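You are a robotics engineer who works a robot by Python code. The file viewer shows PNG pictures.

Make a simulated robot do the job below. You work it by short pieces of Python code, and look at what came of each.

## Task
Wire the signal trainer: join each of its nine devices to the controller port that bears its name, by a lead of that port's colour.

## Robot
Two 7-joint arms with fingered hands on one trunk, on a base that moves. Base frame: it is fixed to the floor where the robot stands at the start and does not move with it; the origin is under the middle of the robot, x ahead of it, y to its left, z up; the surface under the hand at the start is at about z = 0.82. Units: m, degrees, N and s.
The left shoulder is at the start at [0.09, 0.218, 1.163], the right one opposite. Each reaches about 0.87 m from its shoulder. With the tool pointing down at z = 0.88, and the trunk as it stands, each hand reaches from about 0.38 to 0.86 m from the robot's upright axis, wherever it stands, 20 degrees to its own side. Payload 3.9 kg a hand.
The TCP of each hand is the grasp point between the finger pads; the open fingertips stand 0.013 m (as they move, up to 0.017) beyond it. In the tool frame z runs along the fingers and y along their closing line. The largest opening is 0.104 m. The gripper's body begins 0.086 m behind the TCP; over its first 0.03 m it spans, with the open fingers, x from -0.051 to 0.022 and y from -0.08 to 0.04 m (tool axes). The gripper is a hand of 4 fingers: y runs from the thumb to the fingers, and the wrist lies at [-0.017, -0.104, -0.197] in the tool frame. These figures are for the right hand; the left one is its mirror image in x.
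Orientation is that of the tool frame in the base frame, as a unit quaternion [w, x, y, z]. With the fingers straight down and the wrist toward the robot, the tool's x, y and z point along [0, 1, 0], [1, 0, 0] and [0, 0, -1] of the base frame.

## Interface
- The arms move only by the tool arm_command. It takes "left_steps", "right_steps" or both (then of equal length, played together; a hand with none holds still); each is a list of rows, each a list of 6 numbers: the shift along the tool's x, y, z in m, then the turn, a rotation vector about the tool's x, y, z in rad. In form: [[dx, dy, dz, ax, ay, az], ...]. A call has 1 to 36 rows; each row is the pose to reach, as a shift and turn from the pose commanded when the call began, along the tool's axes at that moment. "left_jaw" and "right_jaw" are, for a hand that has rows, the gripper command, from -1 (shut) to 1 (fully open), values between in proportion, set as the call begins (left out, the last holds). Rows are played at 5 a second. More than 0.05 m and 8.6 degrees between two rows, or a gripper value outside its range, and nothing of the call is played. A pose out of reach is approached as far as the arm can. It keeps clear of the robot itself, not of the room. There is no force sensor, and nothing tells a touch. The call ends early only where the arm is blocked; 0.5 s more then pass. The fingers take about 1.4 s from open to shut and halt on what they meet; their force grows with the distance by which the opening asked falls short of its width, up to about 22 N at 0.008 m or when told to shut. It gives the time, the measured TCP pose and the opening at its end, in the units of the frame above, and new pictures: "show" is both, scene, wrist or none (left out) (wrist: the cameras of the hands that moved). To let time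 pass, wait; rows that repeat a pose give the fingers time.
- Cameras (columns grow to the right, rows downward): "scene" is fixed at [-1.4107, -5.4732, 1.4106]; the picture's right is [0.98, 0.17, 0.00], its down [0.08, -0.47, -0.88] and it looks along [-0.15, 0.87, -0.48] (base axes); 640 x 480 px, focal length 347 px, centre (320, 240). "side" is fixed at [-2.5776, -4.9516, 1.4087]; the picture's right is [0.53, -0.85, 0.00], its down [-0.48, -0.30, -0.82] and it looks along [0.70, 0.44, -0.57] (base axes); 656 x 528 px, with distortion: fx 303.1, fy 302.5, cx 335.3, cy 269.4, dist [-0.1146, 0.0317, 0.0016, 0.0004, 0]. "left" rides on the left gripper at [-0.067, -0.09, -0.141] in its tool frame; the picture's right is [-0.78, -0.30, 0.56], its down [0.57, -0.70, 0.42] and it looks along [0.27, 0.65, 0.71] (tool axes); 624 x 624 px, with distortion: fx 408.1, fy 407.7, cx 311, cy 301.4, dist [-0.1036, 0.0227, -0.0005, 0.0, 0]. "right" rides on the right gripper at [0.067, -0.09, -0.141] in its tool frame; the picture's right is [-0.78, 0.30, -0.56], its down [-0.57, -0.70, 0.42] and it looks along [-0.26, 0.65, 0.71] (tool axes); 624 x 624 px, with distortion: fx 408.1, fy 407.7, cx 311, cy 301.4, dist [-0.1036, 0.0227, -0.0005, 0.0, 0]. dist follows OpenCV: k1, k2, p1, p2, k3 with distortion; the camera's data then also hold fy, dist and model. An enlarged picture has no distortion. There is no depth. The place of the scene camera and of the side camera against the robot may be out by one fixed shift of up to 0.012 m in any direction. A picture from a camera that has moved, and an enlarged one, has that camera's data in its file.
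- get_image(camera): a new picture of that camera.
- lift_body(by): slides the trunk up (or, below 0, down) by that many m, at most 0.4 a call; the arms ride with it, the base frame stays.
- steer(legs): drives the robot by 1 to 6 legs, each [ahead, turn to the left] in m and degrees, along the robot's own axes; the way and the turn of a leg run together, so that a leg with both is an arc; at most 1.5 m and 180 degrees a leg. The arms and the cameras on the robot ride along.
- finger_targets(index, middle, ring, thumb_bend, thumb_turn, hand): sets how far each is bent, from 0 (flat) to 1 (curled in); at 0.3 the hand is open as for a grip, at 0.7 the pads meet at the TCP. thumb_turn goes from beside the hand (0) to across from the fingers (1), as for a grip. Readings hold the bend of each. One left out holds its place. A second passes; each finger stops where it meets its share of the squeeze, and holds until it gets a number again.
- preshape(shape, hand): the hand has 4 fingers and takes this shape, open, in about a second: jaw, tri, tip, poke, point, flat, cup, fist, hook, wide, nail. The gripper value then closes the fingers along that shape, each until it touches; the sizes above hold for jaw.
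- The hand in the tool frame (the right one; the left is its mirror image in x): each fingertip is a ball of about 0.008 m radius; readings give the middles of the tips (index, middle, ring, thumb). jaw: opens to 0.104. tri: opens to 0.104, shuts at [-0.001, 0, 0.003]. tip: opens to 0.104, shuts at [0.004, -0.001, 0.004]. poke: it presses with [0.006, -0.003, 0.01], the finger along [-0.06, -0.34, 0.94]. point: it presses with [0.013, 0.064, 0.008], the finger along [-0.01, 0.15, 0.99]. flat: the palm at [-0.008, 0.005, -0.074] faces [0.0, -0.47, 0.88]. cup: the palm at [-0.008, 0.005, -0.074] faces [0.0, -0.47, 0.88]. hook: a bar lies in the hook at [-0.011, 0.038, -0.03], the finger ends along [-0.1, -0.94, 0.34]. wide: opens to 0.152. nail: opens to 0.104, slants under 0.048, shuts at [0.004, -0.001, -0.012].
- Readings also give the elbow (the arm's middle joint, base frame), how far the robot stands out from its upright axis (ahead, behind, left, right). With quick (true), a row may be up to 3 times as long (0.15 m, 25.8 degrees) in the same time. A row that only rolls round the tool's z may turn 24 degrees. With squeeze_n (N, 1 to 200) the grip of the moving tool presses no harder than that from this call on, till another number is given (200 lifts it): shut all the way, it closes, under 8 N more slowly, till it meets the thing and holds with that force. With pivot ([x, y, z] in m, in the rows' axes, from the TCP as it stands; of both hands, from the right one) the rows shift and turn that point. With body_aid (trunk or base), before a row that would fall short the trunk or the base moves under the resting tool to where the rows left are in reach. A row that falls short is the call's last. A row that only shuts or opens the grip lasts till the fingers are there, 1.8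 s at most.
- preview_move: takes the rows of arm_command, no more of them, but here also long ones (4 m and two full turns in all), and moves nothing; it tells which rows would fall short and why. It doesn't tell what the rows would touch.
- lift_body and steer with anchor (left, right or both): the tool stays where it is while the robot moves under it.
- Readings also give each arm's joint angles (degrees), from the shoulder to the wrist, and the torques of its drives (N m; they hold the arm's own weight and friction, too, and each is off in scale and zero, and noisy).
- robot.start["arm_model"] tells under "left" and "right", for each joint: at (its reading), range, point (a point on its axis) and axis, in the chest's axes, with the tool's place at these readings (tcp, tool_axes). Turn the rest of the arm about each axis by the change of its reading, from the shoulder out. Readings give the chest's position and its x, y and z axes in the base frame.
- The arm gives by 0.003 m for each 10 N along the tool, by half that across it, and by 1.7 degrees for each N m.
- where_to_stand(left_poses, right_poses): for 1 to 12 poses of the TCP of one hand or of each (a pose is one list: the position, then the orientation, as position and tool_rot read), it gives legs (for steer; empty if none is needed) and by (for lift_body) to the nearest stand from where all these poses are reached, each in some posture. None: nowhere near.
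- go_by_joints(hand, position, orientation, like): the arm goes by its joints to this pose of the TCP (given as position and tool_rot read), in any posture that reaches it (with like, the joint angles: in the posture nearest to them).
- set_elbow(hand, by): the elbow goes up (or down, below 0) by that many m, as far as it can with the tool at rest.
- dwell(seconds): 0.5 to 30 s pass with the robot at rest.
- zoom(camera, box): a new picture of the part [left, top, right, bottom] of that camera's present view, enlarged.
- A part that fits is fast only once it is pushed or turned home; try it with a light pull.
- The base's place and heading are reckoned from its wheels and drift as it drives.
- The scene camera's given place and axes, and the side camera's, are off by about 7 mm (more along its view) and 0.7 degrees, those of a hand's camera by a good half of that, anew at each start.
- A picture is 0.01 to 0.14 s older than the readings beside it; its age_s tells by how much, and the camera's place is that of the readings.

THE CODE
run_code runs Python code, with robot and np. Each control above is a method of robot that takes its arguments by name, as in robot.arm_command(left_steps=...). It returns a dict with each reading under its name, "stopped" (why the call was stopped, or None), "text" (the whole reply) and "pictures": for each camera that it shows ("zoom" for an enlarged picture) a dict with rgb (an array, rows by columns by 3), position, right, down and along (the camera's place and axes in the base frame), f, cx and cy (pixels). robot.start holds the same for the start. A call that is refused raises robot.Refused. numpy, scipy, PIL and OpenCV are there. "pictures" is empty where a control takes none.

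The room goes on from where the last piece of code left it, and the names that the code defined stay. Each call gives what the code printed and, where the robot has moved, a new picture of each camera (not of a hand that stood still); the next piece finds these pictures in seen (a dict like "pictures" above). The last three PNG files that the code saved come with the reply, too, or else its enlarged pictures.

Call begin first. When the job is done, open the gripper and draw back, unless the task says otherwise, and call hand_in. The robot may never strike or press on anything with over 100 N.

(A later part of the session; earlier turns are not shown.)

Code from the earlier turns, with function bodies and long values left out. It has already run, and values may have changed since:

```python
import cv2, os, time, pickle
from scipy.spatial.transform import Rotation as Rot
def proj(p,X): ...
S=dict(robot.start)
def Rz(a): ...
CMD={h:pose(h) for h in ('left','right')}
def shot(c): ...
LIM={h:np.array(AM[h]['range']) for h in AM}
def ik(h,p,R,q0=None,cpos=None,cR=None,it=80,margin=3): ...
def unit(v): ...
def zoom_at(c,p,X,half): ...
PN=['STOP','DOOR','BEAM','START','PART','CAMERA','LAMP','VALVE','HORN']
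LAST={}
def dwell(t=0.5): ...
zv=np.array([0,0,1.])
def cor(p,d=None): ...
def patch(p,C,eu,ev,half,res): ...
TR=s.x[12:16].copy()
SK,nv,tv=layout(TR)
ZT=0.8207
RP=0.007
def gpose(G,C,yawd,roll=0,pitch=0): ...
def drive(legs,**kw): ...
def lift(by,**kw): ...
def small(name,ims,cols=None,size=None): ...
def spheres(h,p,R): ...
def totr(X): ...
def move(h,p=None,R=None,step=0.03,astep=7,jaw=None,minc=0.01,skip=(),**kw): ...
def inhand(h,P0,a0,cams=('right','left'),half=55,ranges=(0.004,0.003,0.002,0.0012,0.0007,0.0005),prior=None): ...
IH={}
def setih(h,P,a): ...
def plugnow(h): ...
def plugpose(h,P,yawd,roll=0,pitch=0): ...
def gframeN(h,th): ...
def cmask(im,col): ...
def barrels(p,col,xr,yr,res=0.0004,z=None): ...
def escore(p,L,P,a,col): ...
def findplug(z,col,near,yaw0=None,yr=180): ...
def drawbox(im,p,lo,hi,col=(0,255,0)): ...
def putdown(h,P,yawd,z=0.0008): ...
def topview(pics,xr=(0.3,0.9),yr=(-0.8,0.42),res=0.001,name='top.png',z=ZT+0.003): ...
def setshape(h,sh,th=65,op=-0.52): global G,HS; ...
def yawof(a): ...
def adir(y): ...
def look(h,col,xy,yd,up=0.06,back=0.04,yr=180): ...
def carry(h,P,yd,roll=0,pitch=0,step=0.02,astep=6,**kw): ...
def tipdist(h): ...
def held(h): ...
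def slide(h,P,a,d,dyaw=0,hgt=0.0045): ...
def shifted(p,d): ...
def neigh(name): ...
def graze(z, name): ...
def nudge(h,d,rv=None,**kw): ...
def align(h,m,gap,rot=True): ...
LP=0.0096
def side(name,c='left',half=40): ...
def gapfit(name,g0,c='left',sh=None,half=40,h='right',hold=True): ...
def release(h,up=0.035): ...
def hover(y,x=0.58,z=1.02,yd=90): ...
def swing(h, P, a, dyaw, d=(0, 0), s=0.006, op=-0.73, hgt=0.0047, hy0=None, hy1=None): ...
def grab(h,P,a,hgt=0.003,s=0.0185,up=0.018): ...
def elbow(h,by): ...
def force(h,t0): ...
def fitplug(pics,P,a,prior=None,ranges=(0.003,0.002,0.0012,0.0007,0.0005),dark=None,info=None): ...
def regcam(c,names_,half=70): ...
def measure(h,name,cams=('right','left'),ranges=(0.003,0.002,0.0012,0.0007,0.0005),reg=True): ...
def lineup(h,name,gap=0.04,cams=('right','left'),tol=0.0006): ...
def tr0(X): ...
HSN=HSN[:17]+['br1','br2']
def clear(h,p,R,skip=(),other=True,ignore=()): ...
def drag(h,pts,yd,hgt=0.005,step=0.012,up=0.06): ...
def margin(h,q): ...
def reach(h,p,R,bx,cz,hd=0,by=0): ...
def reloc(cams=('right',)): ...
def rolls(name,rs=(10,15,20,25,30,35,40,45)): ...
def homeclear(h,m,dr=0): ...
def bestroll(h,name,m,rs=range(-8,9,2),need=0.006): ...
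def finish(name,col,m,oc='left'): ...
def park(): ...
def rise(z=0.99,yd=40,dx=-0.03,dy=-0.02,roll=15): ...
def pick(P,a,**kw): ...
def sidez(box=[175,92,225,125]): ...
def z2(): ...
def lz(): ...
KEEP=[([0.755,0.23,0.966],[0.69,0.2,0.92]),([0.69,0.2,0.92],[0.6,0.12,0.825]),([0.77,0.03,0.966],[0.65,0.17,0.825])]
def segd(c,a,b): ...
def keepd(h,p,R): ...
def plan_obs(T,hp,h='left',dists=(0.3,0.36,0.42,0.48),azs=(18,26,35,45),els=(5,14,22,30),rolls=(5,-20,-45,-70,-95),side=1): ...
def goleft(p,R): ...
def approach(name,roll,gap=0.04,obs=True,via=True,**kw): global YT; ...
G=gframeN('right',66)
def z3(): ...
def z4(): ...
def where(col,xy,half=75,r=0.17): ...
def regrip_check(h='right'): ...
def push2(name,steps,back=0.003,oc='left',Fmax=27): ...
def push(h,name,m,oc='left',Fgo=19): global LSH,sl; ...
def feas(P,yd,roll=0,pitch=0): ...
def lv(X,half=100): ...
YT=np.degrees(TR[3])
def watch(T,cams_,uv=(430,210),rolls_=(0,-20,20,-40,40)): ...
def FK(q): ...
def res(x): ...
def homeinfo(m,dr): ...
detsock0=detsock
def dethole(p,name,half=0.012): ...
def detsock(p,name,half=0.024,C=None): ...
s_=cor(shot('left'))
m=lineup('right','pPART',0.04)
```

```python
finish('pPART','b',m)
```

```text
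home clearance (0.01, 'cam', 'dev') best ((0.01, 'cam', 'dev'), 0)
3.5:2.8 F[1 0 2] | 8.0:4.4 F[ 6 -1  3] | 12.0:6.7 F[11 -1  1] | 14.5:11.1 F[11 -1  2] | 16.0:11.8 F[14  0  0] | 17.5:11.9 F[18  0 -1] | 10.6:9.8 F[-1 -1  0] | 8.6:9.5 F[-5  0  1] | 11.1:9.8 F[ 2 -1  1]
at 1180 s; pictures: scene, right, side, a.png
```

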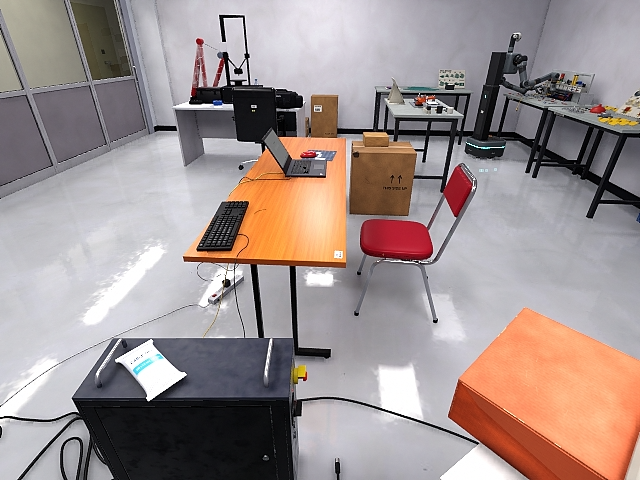

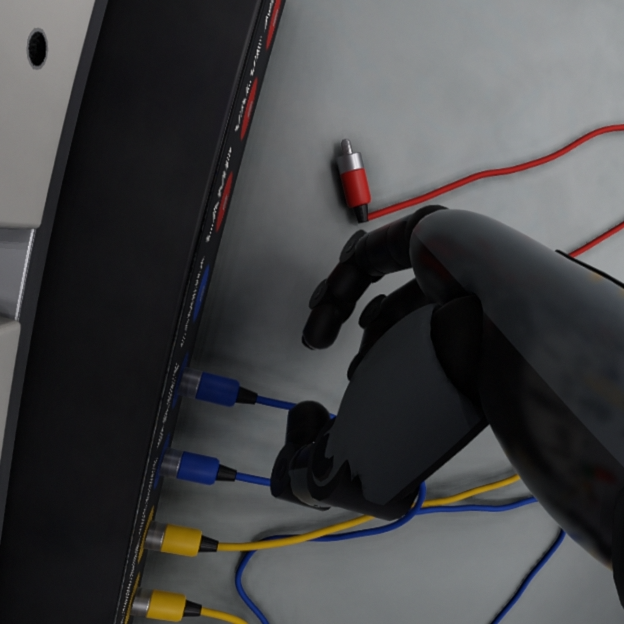

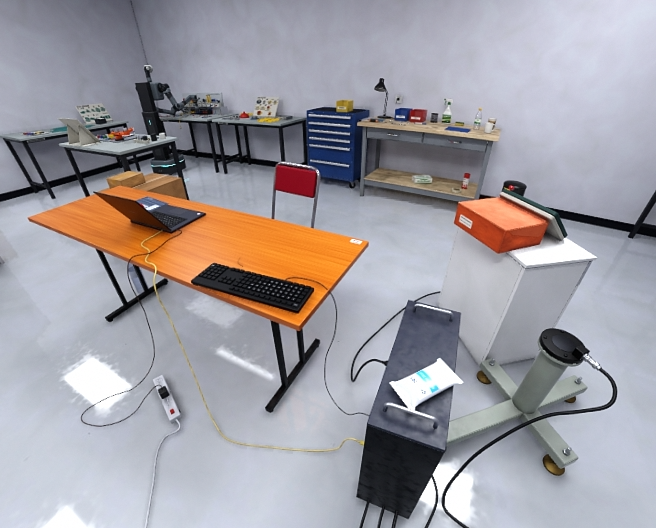

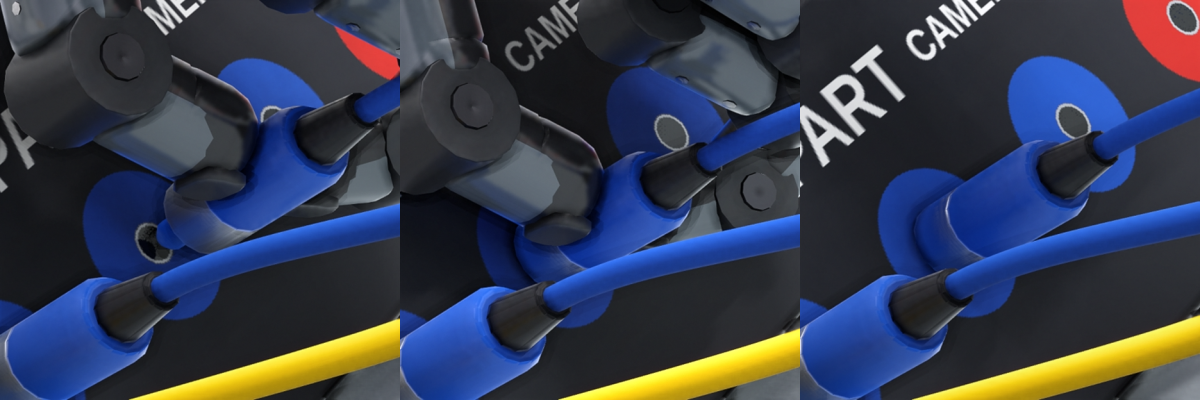

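```python
rise(0.95,yd=40,dx=-0.03,dy=0.0,roll=15)
watch([0.62,0.05,0.83],[(0.30,0.55,1.12),(0.30,0.50,1.10),(0.28,0.42,1.10)]); LW22=CMD['left']
sh=[hover(-0.08,0.64,0.95,65),hover(0.08,0.60,0.94,80)]
print(S['right_joint angles'])
topview(sh,xr=(0.45,0.82),yr=(-0.3,0.36),res=0.0006)
```

```text
left at [0.4379 0.483  1.0239] ((0.3, 0.55, 1.12), 0, array([  7.,  89., -30.,  91., -26.,  62.,  76.]))
[-3.6, 20.1, -41.0, 124.5, -21.4, -84.9, 98.4]
at 1191 s; pictures: scene, right, left, side, top.png
```

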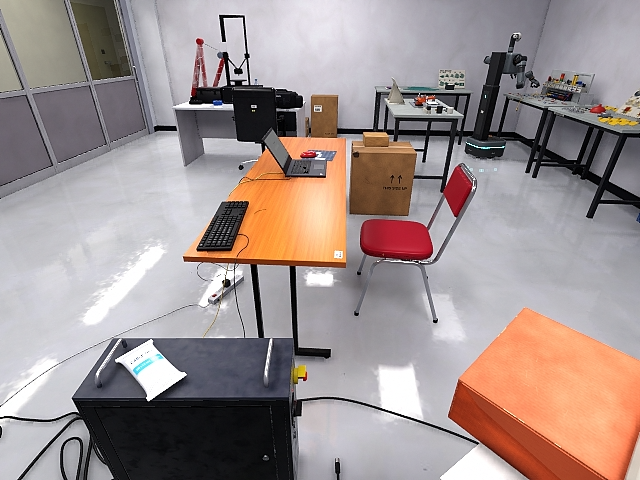

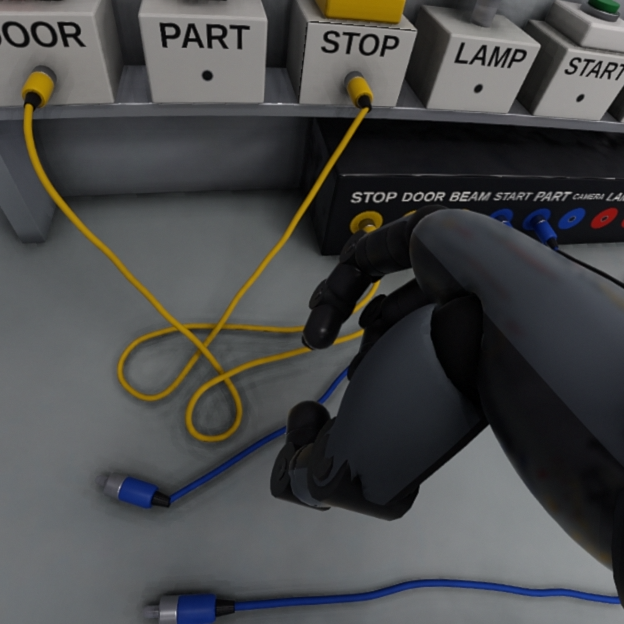

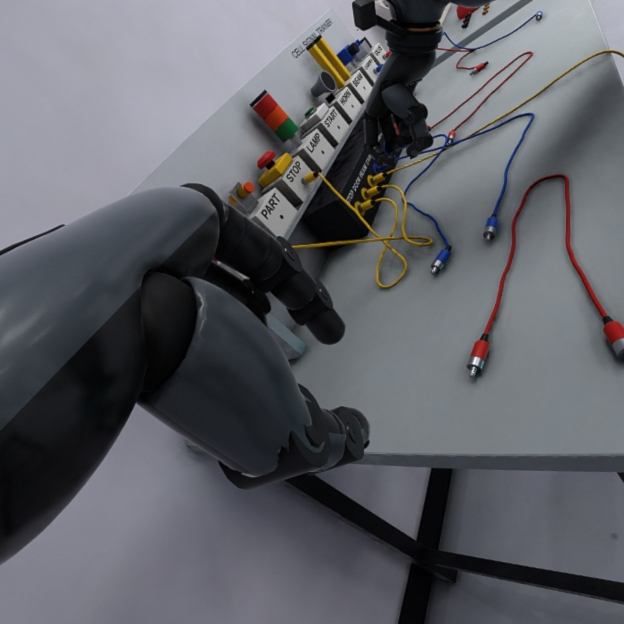

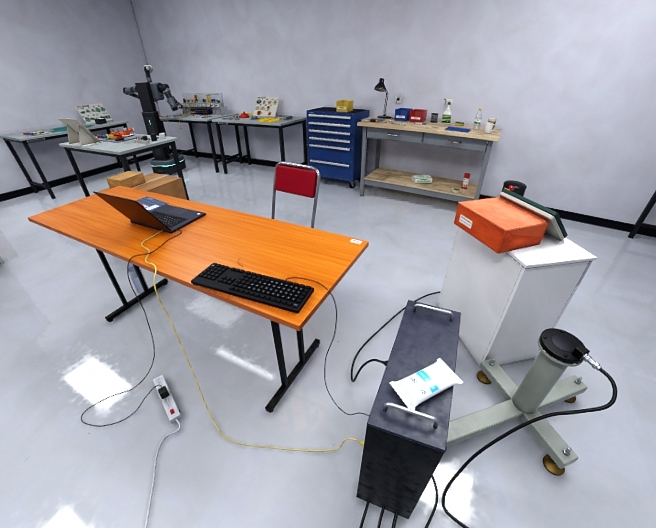

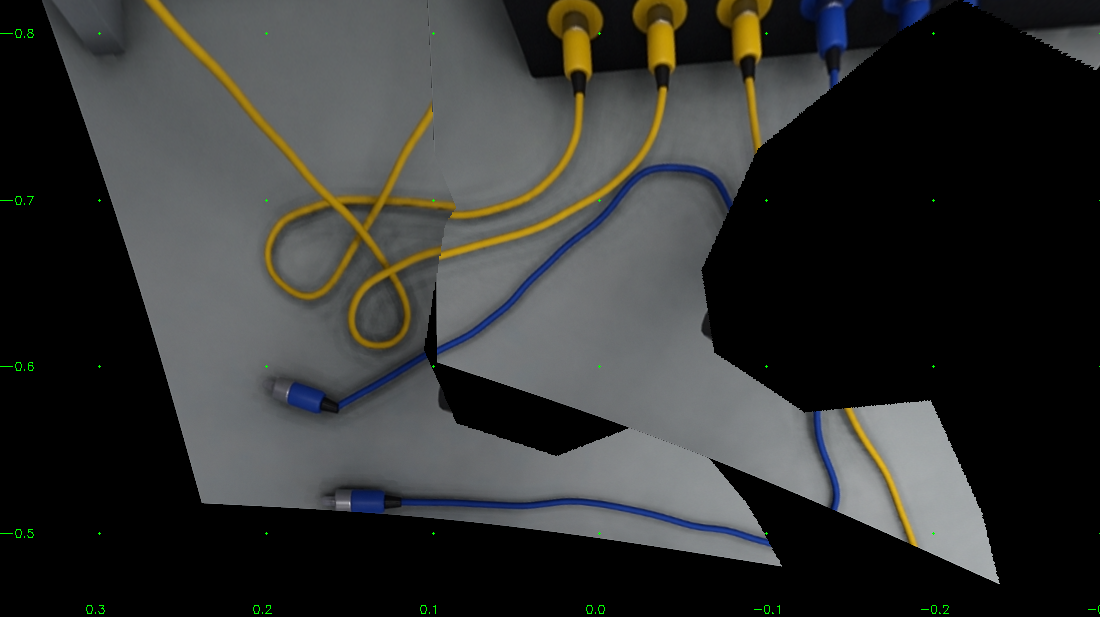

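```python
P,a=look('right','b',[0.583,0.178],70); im1=LAST['look']
pick(P,a); IH['right']=(np.array([0.019,-0.0078,-0.0045]),unit(np.array([0.91,-0.25,0.33])))
p,R=CMD['right']; move('right',p+[0,-0.005,0.05],R,step=0.012,verbose=False); dwell()
small('a.png',[im1,lv([0.6,0.12,0.86],110)],size=500); rolls('dPART')
for ro in (10,20,30): print(ro,reach('right',*plugpose('right',SK['dPART'],YT,ro),0.12,1.28,22),reach('right',*plugpose('right',SK['dPART']-nv*0.07,YT,ro),0.12,1.28,22))
```

```text
found [0.5848 0.1909 0.8276] yaw 71.0 pitch -0.8 inl 67 76
grab err [-0.8  2.4 -0.1] w 0.0067 0.0065 tipdist 24.2
10 (0.0093, 'tmcp', 'dev'); 15 (0.011, 'tmcp', 'dev'); 20 (0.0126, 'tmcp', 'dev'); 25 (0.0104, 'tmcp', 'part'); 30 (0.009, 'tmcp', 'part'); 35 (0.0086, 'tmcp', 'part'); 40 (0.008, 'ipip', 'shelf'); 45 (0.0058, 'ipip', 'shelf'); 
10 (array([  54,  -15,    5,   44,  -35, -107,  145]), array([0.44, 0.01, 1.13])) (array([  88,   33, -100,   87,   86,  -92, -160]), array([ 0.57, -0.11,  1.3 ]))
20 (array([  49,  -14,    4,   56,  -28, -106,  143]), array([ 0.44, -0.  ,  1.11])) (array([  83,   40,  -94,   94,   82,  -86, -159]), array([ 0.58, -0.15,  1.29]))
30 (array([  45,  -13,    5,   64,  -20, -105,  142]), array([ 0.43, -0.01,  1.09])) (array([  77,   47,  -88,  100,   77,  -80, -159]), array([ 0.57, -0.19,  1.28]))
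at 1202 s; pictures: scene, right, side, a.png
```

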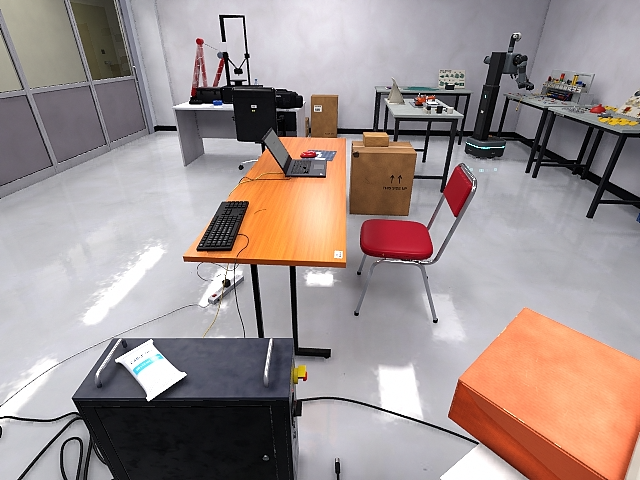

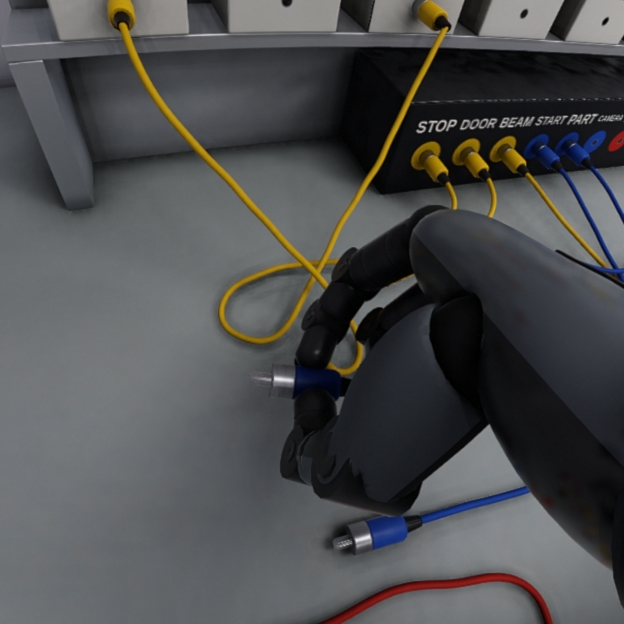

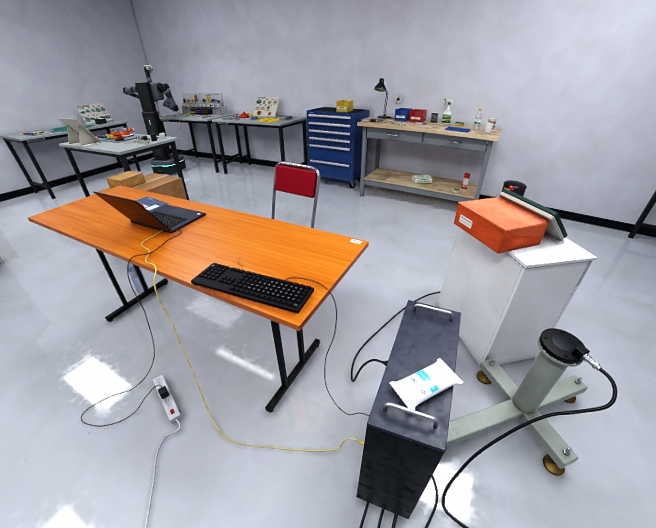

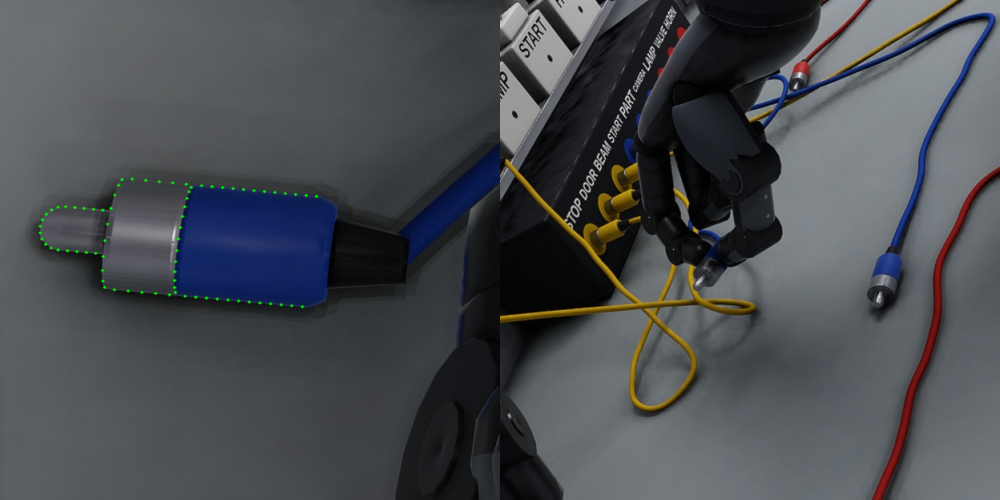

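```python
carry('right',(0.65,0.15,0.98),55,roll=10,verbose=False); held('right'); print(S['right_joint angles'])
elbow('right',-0.06)
carry('right',(0.72,0.135,0.985),25,roll=22,verbose=False); held('right'); print(S['right_joint angles'])
elbow('right',-0.06)
m=approach('dPART',25,gap=0.045,via=False); print(S['right_joint angles'])
print([(d,homeclear('right',m,d)) for d in (-8,-4,0,4,8)])
```

```text
[20.7, 4.0, -36.5, 105.6, -15.2, -114.6, 112.4]
elbow [0.3495, -0.095, 1.0008] [16.7, -5.9, -30.7, 102.7, -27.2, -111.0, 103.6] [-0.7901  1.3314 -0.2075]
Traceback (most recent call last):
  File "code143", line 4, in <module>
    carry('right',(0.72,0.135,0.985),25,roll=22,verbose=False); held('right'); print(S['right_joint angles'])
    ~~~~~^^^^^^^^^^^^^^^^^^^^^^^^^^^^^^^^^^^^^^^^^^^^^^^^^^^^^
  File "code31", line 3, in carry
    p,R=plugpose(h,np.array(P,float),yd,roll,pitch); return move(h,p,R,step=step,astep=astep,**kw)
                                                            ~~~~^^^^^^^^^^^^^^^^^^^^^^^^^^^^^^^^^^
  File "code18", line 30, in move
    return play(h,path,jaw=jaw,**kw)
  File "code16", line 12, in play
    if not t.startswith('every row is in reach'): raise Short('preview: '+t)
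                                                  ^^^^^^^^^^^^^^^^^^^^^^^^^^
Short: preview: right hand would fall short: row 4, 5, 6 (row 4: the arm would meet the robot's body; short by 0.005 m and 2.0 degrees; another posture of the arm reaches the last pose; with body_aid the robot looks for a place from which the rows are in reach)
right fingertips at the last pose, as now bent (base frame): [[0.71, 0.118, 0.982], [0.682, 0.107, 1.024], [0.662, 0.104, 1.027], [0.698, 0.137, 0.991]]
at 1205 s; pictures: scene, right, side
```

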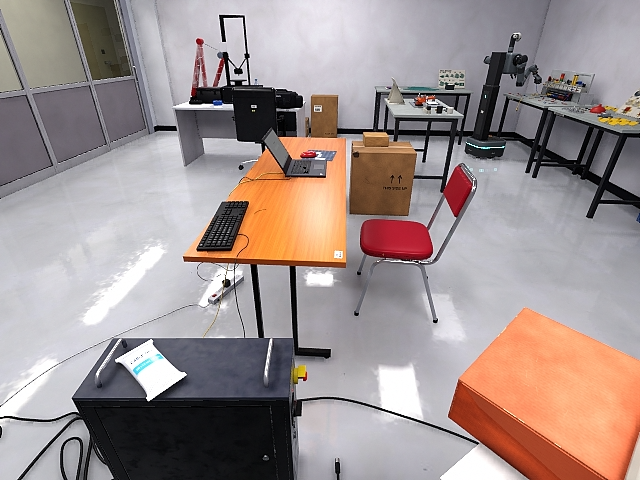

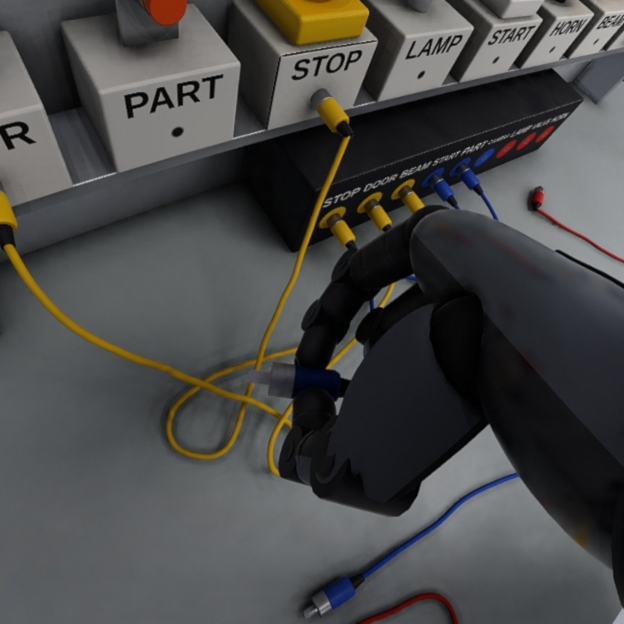

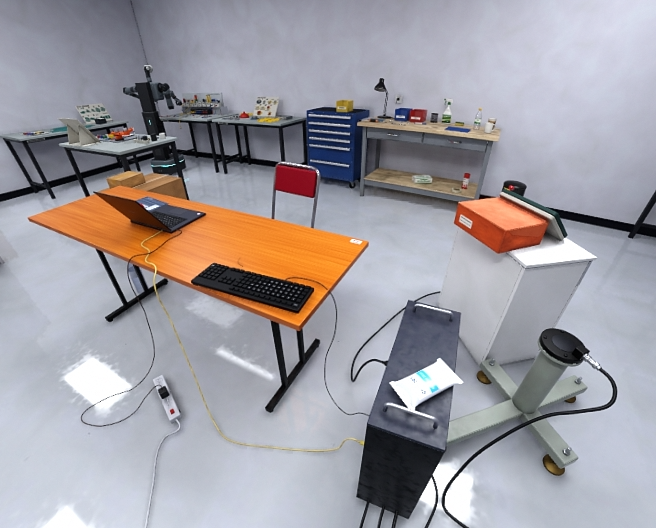

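```python
def bestq(p,R,bx,cz,hd,q2min=-5):
    lo=LIM['right'][:,0].copy(); LIM['right'][1,0]=q2min-3
    try: q,e,pts=ik('right',p,R,q0=[25,0,-10,90,-15,-100,120],cpos=[bx,0,cz],cR=Rz(hd),it=70)
    finally: LIM['right'][:,0]=lo
    return q.round().astype(int).tolist(),round(e,4)
for hd,cz in ((22,1.28),(22,1.33),(22,1.38),(32,1.28),(32,1.33)):
    print(hd,cz,[bestq(*plugpose('right',SK['dPART']-nv*g,YT,25),0.12,cz,hd) for g in (0.06,0)])
print(S.get('trunk travel'), [k for k in S if 'stand' in k or 'trunk' in k], S.get('stands out'))
```

```text
22 1.28 [([34, -5, -17, 80, -8, -112, 153], np.float64(0.0268)), ([45, 0, -17, 65, 1, -110, 154], np.float64(0.0))]
22 1.33 [([32, -2, -22, 77, -2, -110, 158], np.float64(0.0)), ([43, 1, -20, 60, 3, -103, 156], np.float64(0.0))]
22 1.38 [([31, -1, -25, 71, -1, -103, 160], np.float64(0.0)), ([43, 1, -23, 53, 5, -95, 158], np.float64(0.0))]
32 1.28 [([27, -5, -3, 89, -21, -112, 144], np.float64(0.0419)), ([37, -2, 1, 75, -16, -112, 144], np.float64(0.0056))]
32 1.33 [([24, -2, -9, 86, -13, -112, 151], np.float64(0.0034)), ([34, 1, -4, 72, -10, -107, 149], np.float64(0.0))]
None ['trunk travel left (down, up)', 'stands out'] [0.563, 0.243, 0.584, 0.288]
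at 1205 s; pictures: none, as the robot has not moved
```

```python
lift(0.07,anchor='right'); held('right'); print(S['right_joint angles'],CMD['right'][0])
carry('right',(0.72,0.135,0.985),25,roll=22,verbose=False); held('right'); print(S['right_joint angles'])
m=approach('dPART',25,gap=0.045,via=False); print(S['right_joint angles'])
print([(d,homeclear('right',m,d)) for d in (-8,-4,0,4,8)])
```

```text
chest [0.1195, -0.0002, 1.3367] None
[11.8, -4.0, -32.5, 97.2, -26.6, -101.6, 108.4] [0.6393 0.1355 0.9695]
[26.7, -0.7, -24.3, 84.7, -7.6, -109.6, 137.5]
right at [0.7288 0.1321 0.9566] err mm [0.7 0.7 0.4] deg [-0.3  0.  -0. ] w 0.0053 q [33.0, -0.6, -22.9, 74.3, -0.9, -108.7, 158.5] elbow z 1.1132
obs [ 1.75  0.42 35.    5.    5.  ] [0.6882 0.3671 0.9966] [ 45.  29. -58.  26.  -9.  74.  51.]
tip(depth,right,up) [-45.08  -2.8   -1.26] axis(r,u) [-1.9 -2.6] inl 99 td 24.2 tool [20.7 -7.8 -2. ] [ 0.888 -0.258  0.38 ]  r:[-1.8  0.9 -0.4]1 l:[-0.4 -0.5  1.2]1
tip(depth,right,up) [-44.77  -0.11  -0.87] axis(r,u) [0.1 0.2] inl 98 td 24.2 tool [19.2 -9.  -3.8] [ 0.89  -0.257  0.376]  r:[-1.8  1.  -0.5]1 l:[-0.4 -0.4  1.2]1
tip(depth,right,up) [-44.39   0.77  -0.16] axis(r,u) [0.  0.1] inl 100 td 24.2 tool [19.9 -8.3 -0.5] [ 0.891 -0.256  0.374]  r:[-1.6  0.4 -0.4]1 l:[-0.4 -0.5  1.2]1
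tip(depth,right,up) [-45.35  -0.25  -0.48] axis(r,u) [0.  0.2] inl 97 td 24.2 tool [20.  -8.6 -3.2] [ 0.891 -0.256  0.374]  r:[-1.1  0.9 -0.3]1 l:[-0.3 -0.4  1.2]1
[31.3, -0.7, -23.7, 75.9, -3.0, -107.4, 160.8]
[(-8, (0.0145, 'tmcp', 'dev')), (-4, (0.0146, 'tmcp', 'part')), (0, (0.0132, 'tmcp', 'part')), (4, (0.0122, 'tmcp', 'part')), (8, (0.0119, 'tmcp', 'part'))]
at 1216 s; pictures: scene, right, left, side, a.png
```

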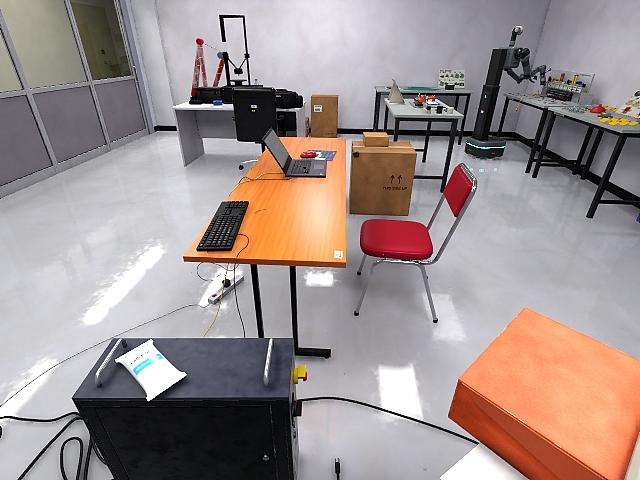

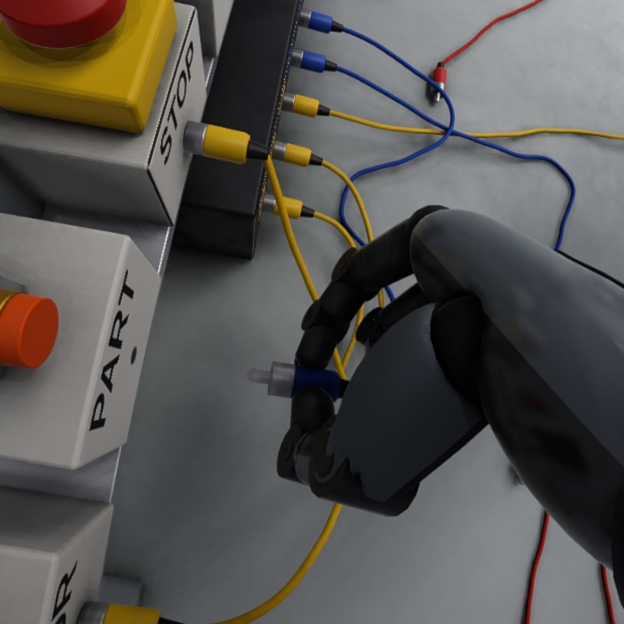

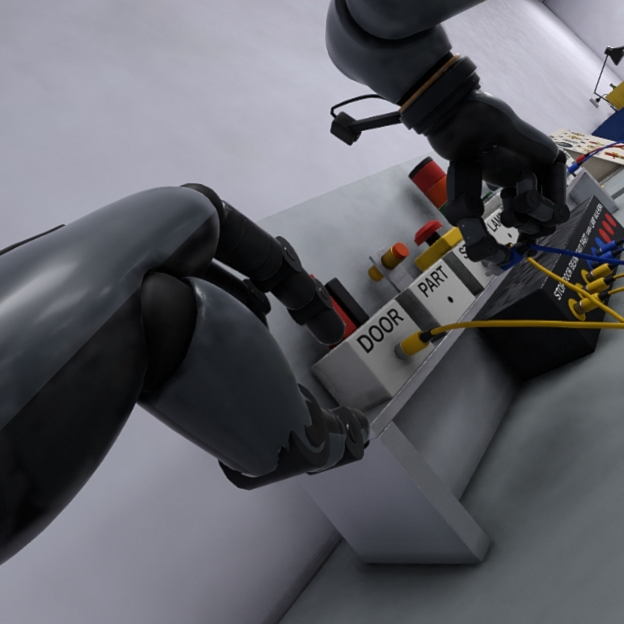

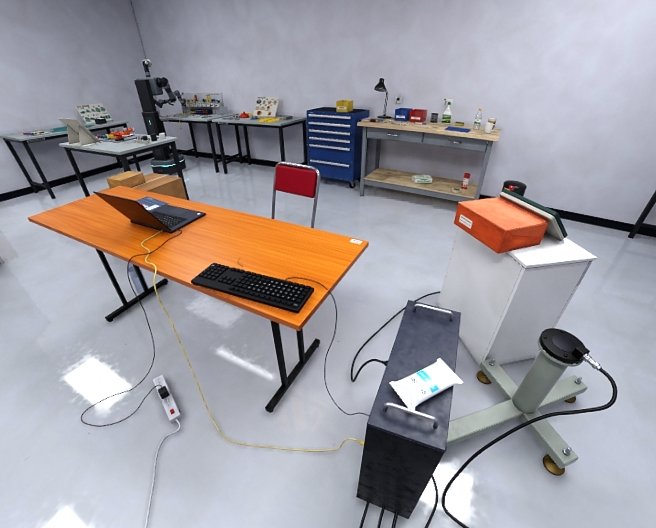

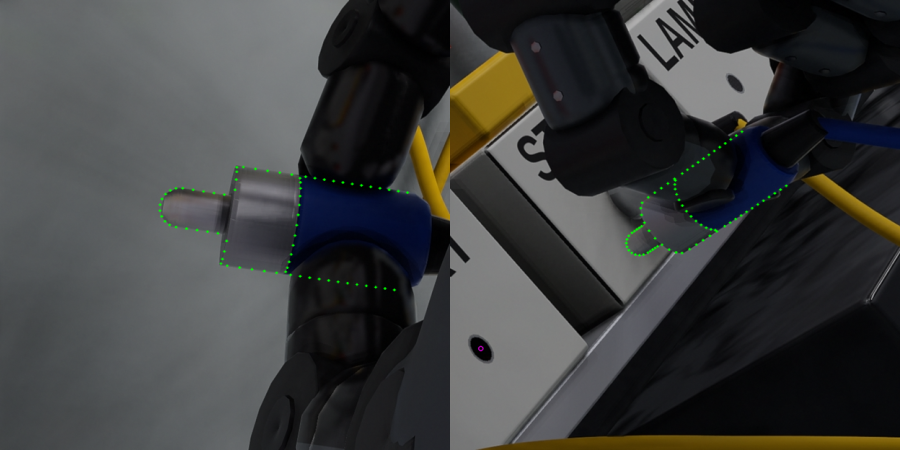

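```python
finish('dPART','b',m)
```

```text
home clearance (0.0132, 'tmcp', 'part') best ((0.0151, 'tmcp', 'dev'), -6)
3.5:2.2 F[ 4 -1  0] | 8.0:4.8 F[ 7 -2  0] | 12.0:8.8 F[ 9 -2  0] | 14.5:9.8 F[ 9 -1 -1] | 16.0:10.8 F[10 -1 -2] | 17.5:12.1 F[12 -1 -2] | 19.0:12.2 F[15 -2 -2] | 20.5:12.2 F[18 -3 -3] | 13.5:10.1 F[ 5 -1 -1] | 11.5:9.6 F[ 3 -1  1] | 9.5:10.2 F[-3  1  1] | 12.0:10.2 F[ 3  2 -1]
at 1238 s; pictures: scene, right, side, a.png
```

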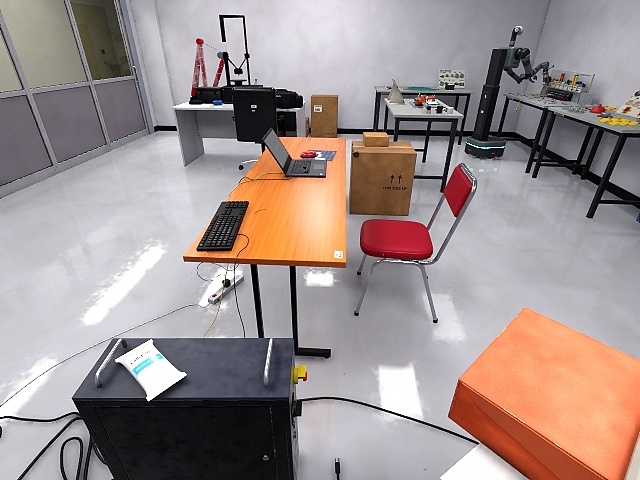

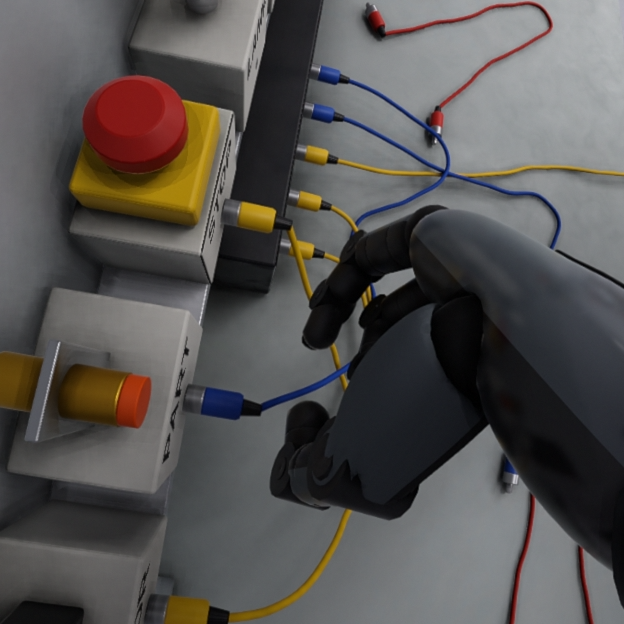

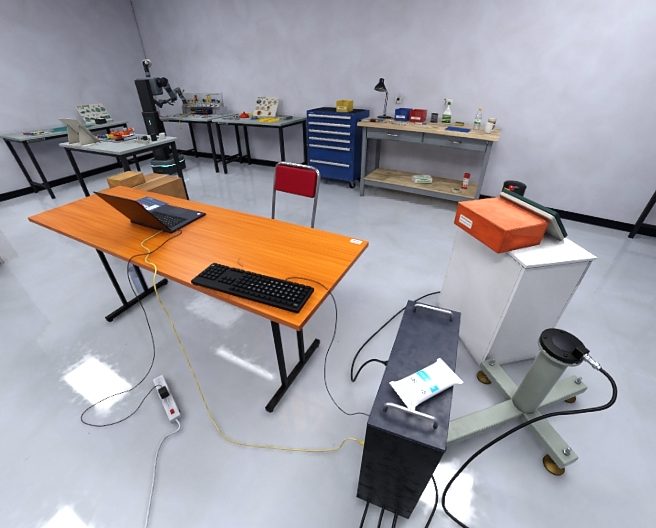

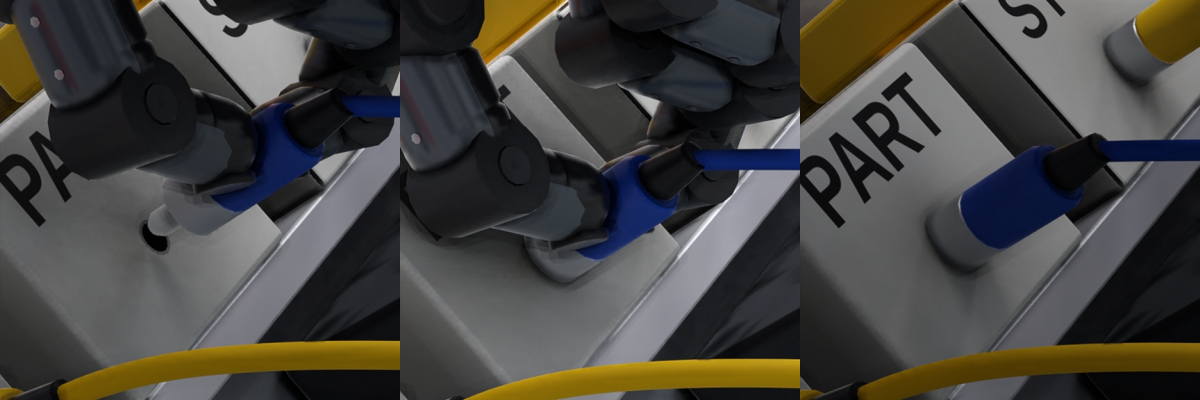

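```python
KEEP+= [([0.765,0.13,0.966],[0.70,0.07,0.88]),([0.70,0.07,0.88],[0.71,-0.03,0.83])]
p,R=CMD['right']; C=p+R@G[0]; move('right',*gpose(G,[C[0]-0.06,C[1]-0.03,1.03],35,roll=15),verbose=False)
goleft(*LW22); hover(-0.15,0.64,1.0,60); print(S['right_joint angles'],S['chest position'])
IHN=(np.array([0.0195,-0.008,-0.004]),unit(np.array([0.905,-0.25,0.345]))); IH['right']=IHN
tests={'U':gpose(G,[0.55,-0.42,ZT+RP],60),'U2':gpose(G,[0.42,-0.43,ZT+RP],60),'U3':gpose(G,[0.43,-0.52,ZT+RP],60),'Bb':gpose(G,[0.52,-0.57,ZT+RP],90),'Ra':gpose(G,[0.65,-0.485,ZT+RP],10),'Rc':gpose(G,[0.5,0.335,ZT+RP],83),'Rc2':gpose(G,[0.378,0.335,ZT+RP],105)}
for n,ro in (('pCAMERA',25),('pHORN',25),('dHORN',25),('dBEAM',25),('dLAMP',25)): tests[n]=plugpose('right',SK[n],YT,ro)
for hd,cz in ((0,1.28),(12,1.30),(22,1.30)):
    print('hd',hd)
    for k,(p,R) in tests.items(): print('  ',k,reach('right',p,R,0.12,cz,hd))
for n in ('pCAMERA','pLAMP','pVALVE','pHORN','dHORN','dBEAM','dSTART','dLAMP'): print(n,end=': '); rolls(n)
```

```text
[-25.9, 48.0, -17.0, 133.9, -6.7, -73.7, 116.2] [0.1204, 0.0001, 1.3404]
hd 0
   U (array([-28,  62, -19, 108,   1, -28, 110]), array([ 0.11, -0.47,  1.15]))
   U2 (array([-45,   8,  16, 123,  31, -43,  29]), array([-0.01, -0.25,  1.06]))
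   U3 (array([-36,  16,  27, 112,  46, -48,  20]), array([ 0.03, -0.3 ,  1.05]))
   Bb (array([ -3,  86, -57,  73,  18,  29,  98]), array([ 0.2 , -0.51,  1.24]))
   Ra (array([ -2,  33, -13,  88,  -9, -69, 125]), array([ 0.21, -0.38,  1.03]))
   Rc None
   Rc2 (array([ 12, -17, -89,  67, -27, -64, 112]), array([ 0.24, -0.11,  1.02]))
   pCAMERA (array([ 32,   3,  -8,  65,  -6, -90, 123]), array([ 0.37, -0.21,  1.05]))
   pHORN (array([ 35,   8,   9,  58,  -8, -84, 107]), array([ 0.39, -0.25,  1.06]))
   dHORN (array([ 44,   4,   5,  63, -10, -98, 112]), array([ 0.42, -0.22,  1.09]))
   dBEAM (array([ 46,  14,   9,  56,  -5, -93, 104]), array([ 0.43, -0.26,  1.11]))
   dLAMP (array([  48,   -9,  -10,   59,  -10, -102,  132]), array([ 0.42, -0.14,  1.1 ]))
hd 12
   U (array([-34,  10,  21, 111,  24, -43,  40]), array([ 0.1 , -0.28,  1.05]))
   U2 (array([-53,   3,  24, 121,  40, -37,  24]), array([ 0.01, -0.25,  1.11]))
   U3 (array([-45,  11,  36, 108,  55, -43,  13]), array([ 0.05, -0.29,  1.09]))
   Bb (array([-25,  36,  39,  76,  81, -61, -24]), array([ 0.17, -0.4 ,  1.09]))
   Ra (array([-16,  37,  -3,  90,  -7, -65, 131]), array([ 0.22, -0.38,  1.07]))
   Rc (array([ 27, -17, -77,  54, -21, -72, 135]), array([ 0.32, -0.06,  1.06]))
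   Rc2 (array([ 14,  -9, -85,  71, -28, -67, 120]), array([ 0.29, -0.11,  1.03]))
   pCAMERA (array([ 22,   2,   9,  75, -15, -90, 116]), array([ 0.37, -0.18,  1.04]))
   pHORN (array([ 18,  32,  -6,  73,  18, -85, 122]), array([ 0.38, -0.32,  1.08]))
   dHORN (array([  33,    9,   16,   75,  -13, -100,  108]), array([ 0.43, -0.2 ,  1.08]))
   dBEAM (array([ 27,  37,  -2,  73,  22, -95, 117]), array([ 0.42, -0.33,  1.11]))
   dLAMP (array([  37,   -8,    5,   72,  -22, -103,  125]), array([ 0.41, -0.11,  1.08]))
hd 22
   U (array([-40,   4,  31, 113,  30, -41,  35]), array([ 0.11, -0.26,  1.06]))
   U2 (array([-54, -10,  38, 120,  50, -41,  11]), array([ 0.05, -0.21,  1.1 ]))
   U3 (array([-51,   6,  44, 106,  64, -40,   8]), array([ 0.07, -0.29,  1.11]))
   Bb (array([-32,  32,  50,  73,  85, -63, -29]), array([ 0.2 , -0.38,  1.1 ]))
   Ra (array([-29,  36,   6,  94,  -5, -62, 134]), array([ 0.22, -0.38,  1.09]))
   Rc (array([ 21,  -9, -68,  64, -26, -76, 134]), array([ 0.34, -0.07,  1.04]))
   Rc2 (array([ 13,  -3, -79,  78, -29, -71, 122]), array([ 0.31, -0.11,  1.02]))
   pCAMERA (array([ 17,   1,  23,  83, -18, -90, 110]), array([ 0.38, -0.15,  1.03]))
   pHORN (array([  3,  40,   3,  82,  24, -84, 125]), array([ 0.38, -0.33,  1.08]))
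   dHORN (array([  25,   12,   27,   84,  -13, -103,  104]), array([ 0.44, -0.18,  1.06]))
   dBEAM (array([ 11,  46,   8,  82,  28, -95, 120]), array([ 0.42, -0.34,  1.11]))
   dLAMP (array([  30,   -5,   14,   83,  -25, -106,  121]), array([ 0.42, -0.09,  1.06]))
pCAMERA: 10 (0.0022, 'cam', 'start'); 15 (0.0022, 'cam', 'start'); 20 (0.0022, 'cam', 'start'); 25 (0.0047, 'cam', 'start'); 30 (0.0147, 'cam', 'horn'); 35 (0.0058, 'cam', 'horn'); 40 (0.0042, 'cam', 'horn'); 45 (0.0042, 'cam', 'horn'); 
pLAMP: 10 (0.0043, 'cam', 'start'); 15 (0.011, 'tmcp', 'ctrl'); 20 (0.0065, 'cam', 'horn'); 25 (0.0042, 'cam', 'horn'); 30 (0.0042, 'cam', 'horn'); 35 (0.0042, 'cam', 'horn'); 40 (0.0042, 'cam', 'horn'); 45 (0.0093, 'cam', 'horn'); 
pVALVE: 10 (0.0042, 'cam', 'horn'); 15 (0.0042, 'cam', 'horn'); 20 (0.0042, 'cam', 'horn'); 25 (0.0042, 'cam', 'horn'); 30 (0.0087, 'cam', 'horn'); 35 (0.0156, 'cam', 'beam'); 40 (0.0132, 'cam', 'beam'); 45 (0.0112, 'cam', 'dev'); 
pHORN: 10 (0.0042, 'cam', 'horn'); 15 (0.0078, 'cam', 'horn'); 20 (0.0124, 'tmcp', 'ctrl'); 25 (0.0132, 'cam', 'beam'); 30 (0.0132, 'cam', 'beam'); 35 (0.0132, 'cam', 'beam'); 40 (0.0132, 'cam', 'beam'); 45 (0.0112, 'cam', 'dev'); 
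dHORN: 10 (0.0105, 'tmcp', 'dev'); 15 (0.012, 'tmcp', 'dev'); 20 (0.0136, 'tmcp', 'dev'); 25 (0.0149, 'tmcp', 'horn'); 30 (0.0149, 'tmcp', 'horn'); 35 (0.0117, 'ipip', 'shelf'); 40 (0.0088, 'ipip', 'shelf'); 45 (0.0002, 'cam', 'beam'); 
dBEAM: 10 (0.005, 'cam', 'beam'); 15 (-0.0028, 'cam', 'beam'); 20 (-0.0011, 'cam', 'beam'); 25 (0.0002, 'cam', 'beam'); 30 (0.0002, 'cam', 'beam'); 35 (-0.0011, 'cam', 'beam'); 40 (-0.0029, 'cam', 'beam'); 45 (0.0047, 'cam', 'beam'); 
dSTART: 10 (0.0105, 'tmcp', 'dev'); 15 (0.012, 'tmcp', 'dev'); 20 (0.0131, 'tmcp', 'start'); 25 (0.0129, 'tmcp', 'start'); 30 (0.0129, 'tmcp', 'start'); 35 (0.0117, 'ipip', 'shelf'); 40 (0.0088, 'ipip', 'shelf'); 45 (0.0068, 'ipip', 'shelf'); 
dLAMP: 10 (0.0105, 'tmcp', 'dev'); 15 (0.0054, 'cam', 'lamp'); 20 (-0.0008, 'cam', 'lamp'); 25 (0.0002, 'cam', 'lamp'); 30 (0.0002, 'cam', 'lamp'); 35 (-0.0009, 'cam', 'lamp'); 40 (0.0052, 'cam', 'lamp'); 45 (0.0068, 'ipip', 'shelf');
at 1245 s; pictures: scene, right, left, side
```

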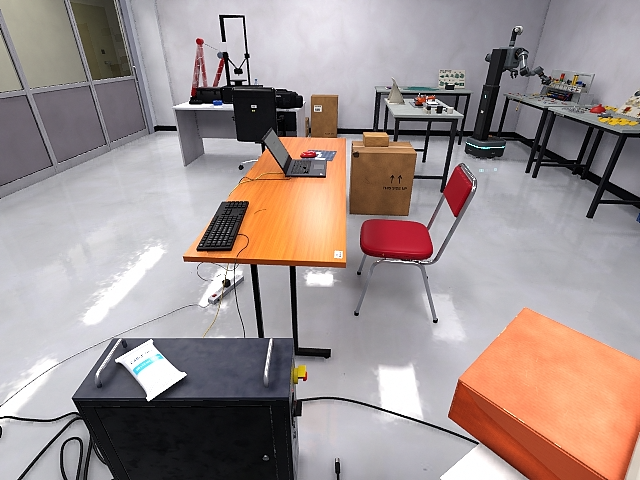

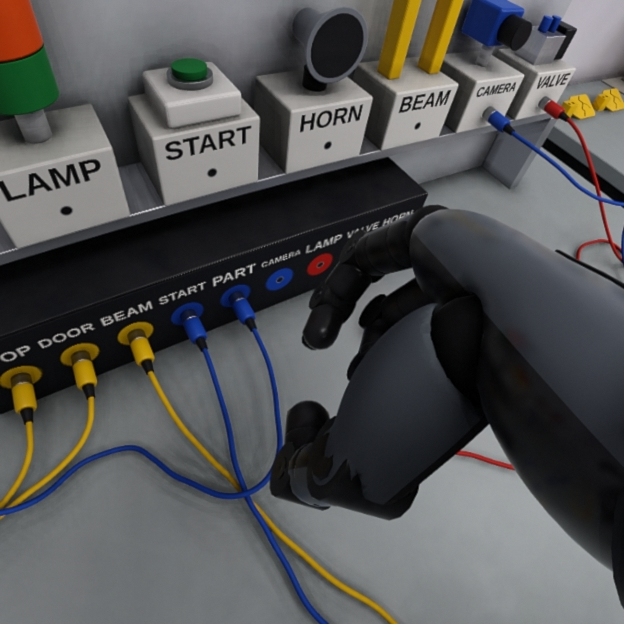

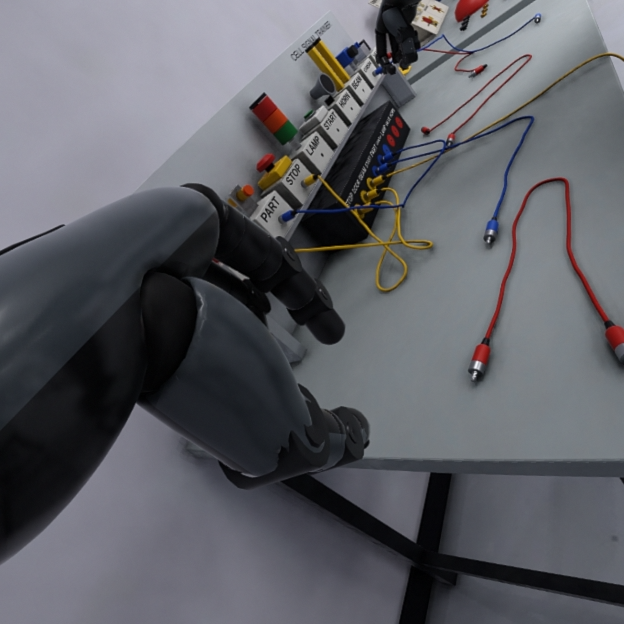

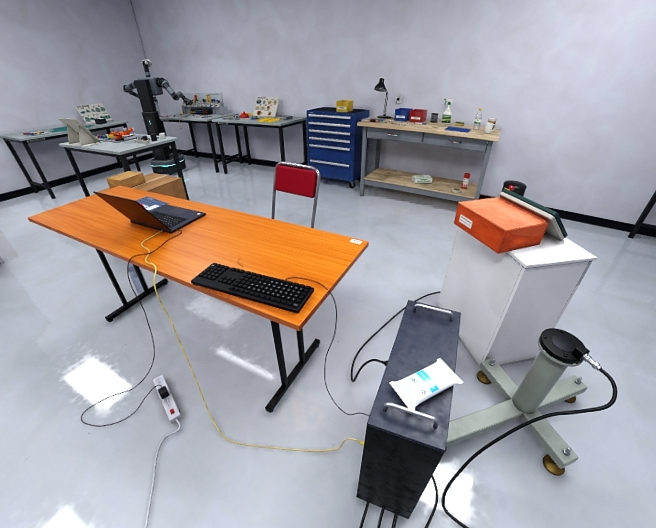

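```python
lift(-0.06,anchor='both')
drive([[0,-22]]); reloc(('right',)); YT=np.degrees(TR[3]); print(TR,CMD['left'][0],CMD['right'][0],S['right_joint angles'])
watch([0.6,-0.35,0.83],[(0.36,0.22,1.12),(0.34,0.28,1.12),(0.4,0.3,1.12)]); LW0=CMD['left']
sh=[shot('right'),hover(-0.46,0.56,0.98,80),hover(-0.60,0.52,0.98,80),hover(-0.40,0.48,0.96,80)]
topview(sh,xr=(0.35,0.85),yr=(-0.8,0.0),res=0.0007)
```

```text
chest [0.119, -0.0005, 1.2808] None
base [0.1211, -0.0028, -0.3] None [0.119, -0.0006, 1.2808]
locate n 3 rms 0.015 change mm [-0.95 -5.74 -0.86 -4.21]
[ 0.7912 -0.1716  0.8615  0.0847] [0.5986 0.3236 1.0261] [ 0.547  -0.3378  0.9861] [-24.8, 50.9, -10.9, 142.2, 0.9, -82.0, 113.5]
left at [0.4673 0.1335 1.0028] ((0.36, 0.22, 1.12), -20, array([-19.,  93., -24., 133., -35.,  15., 105.]))
at 1260 s; pictures: scene, right, left, side, a.png, top.png
```

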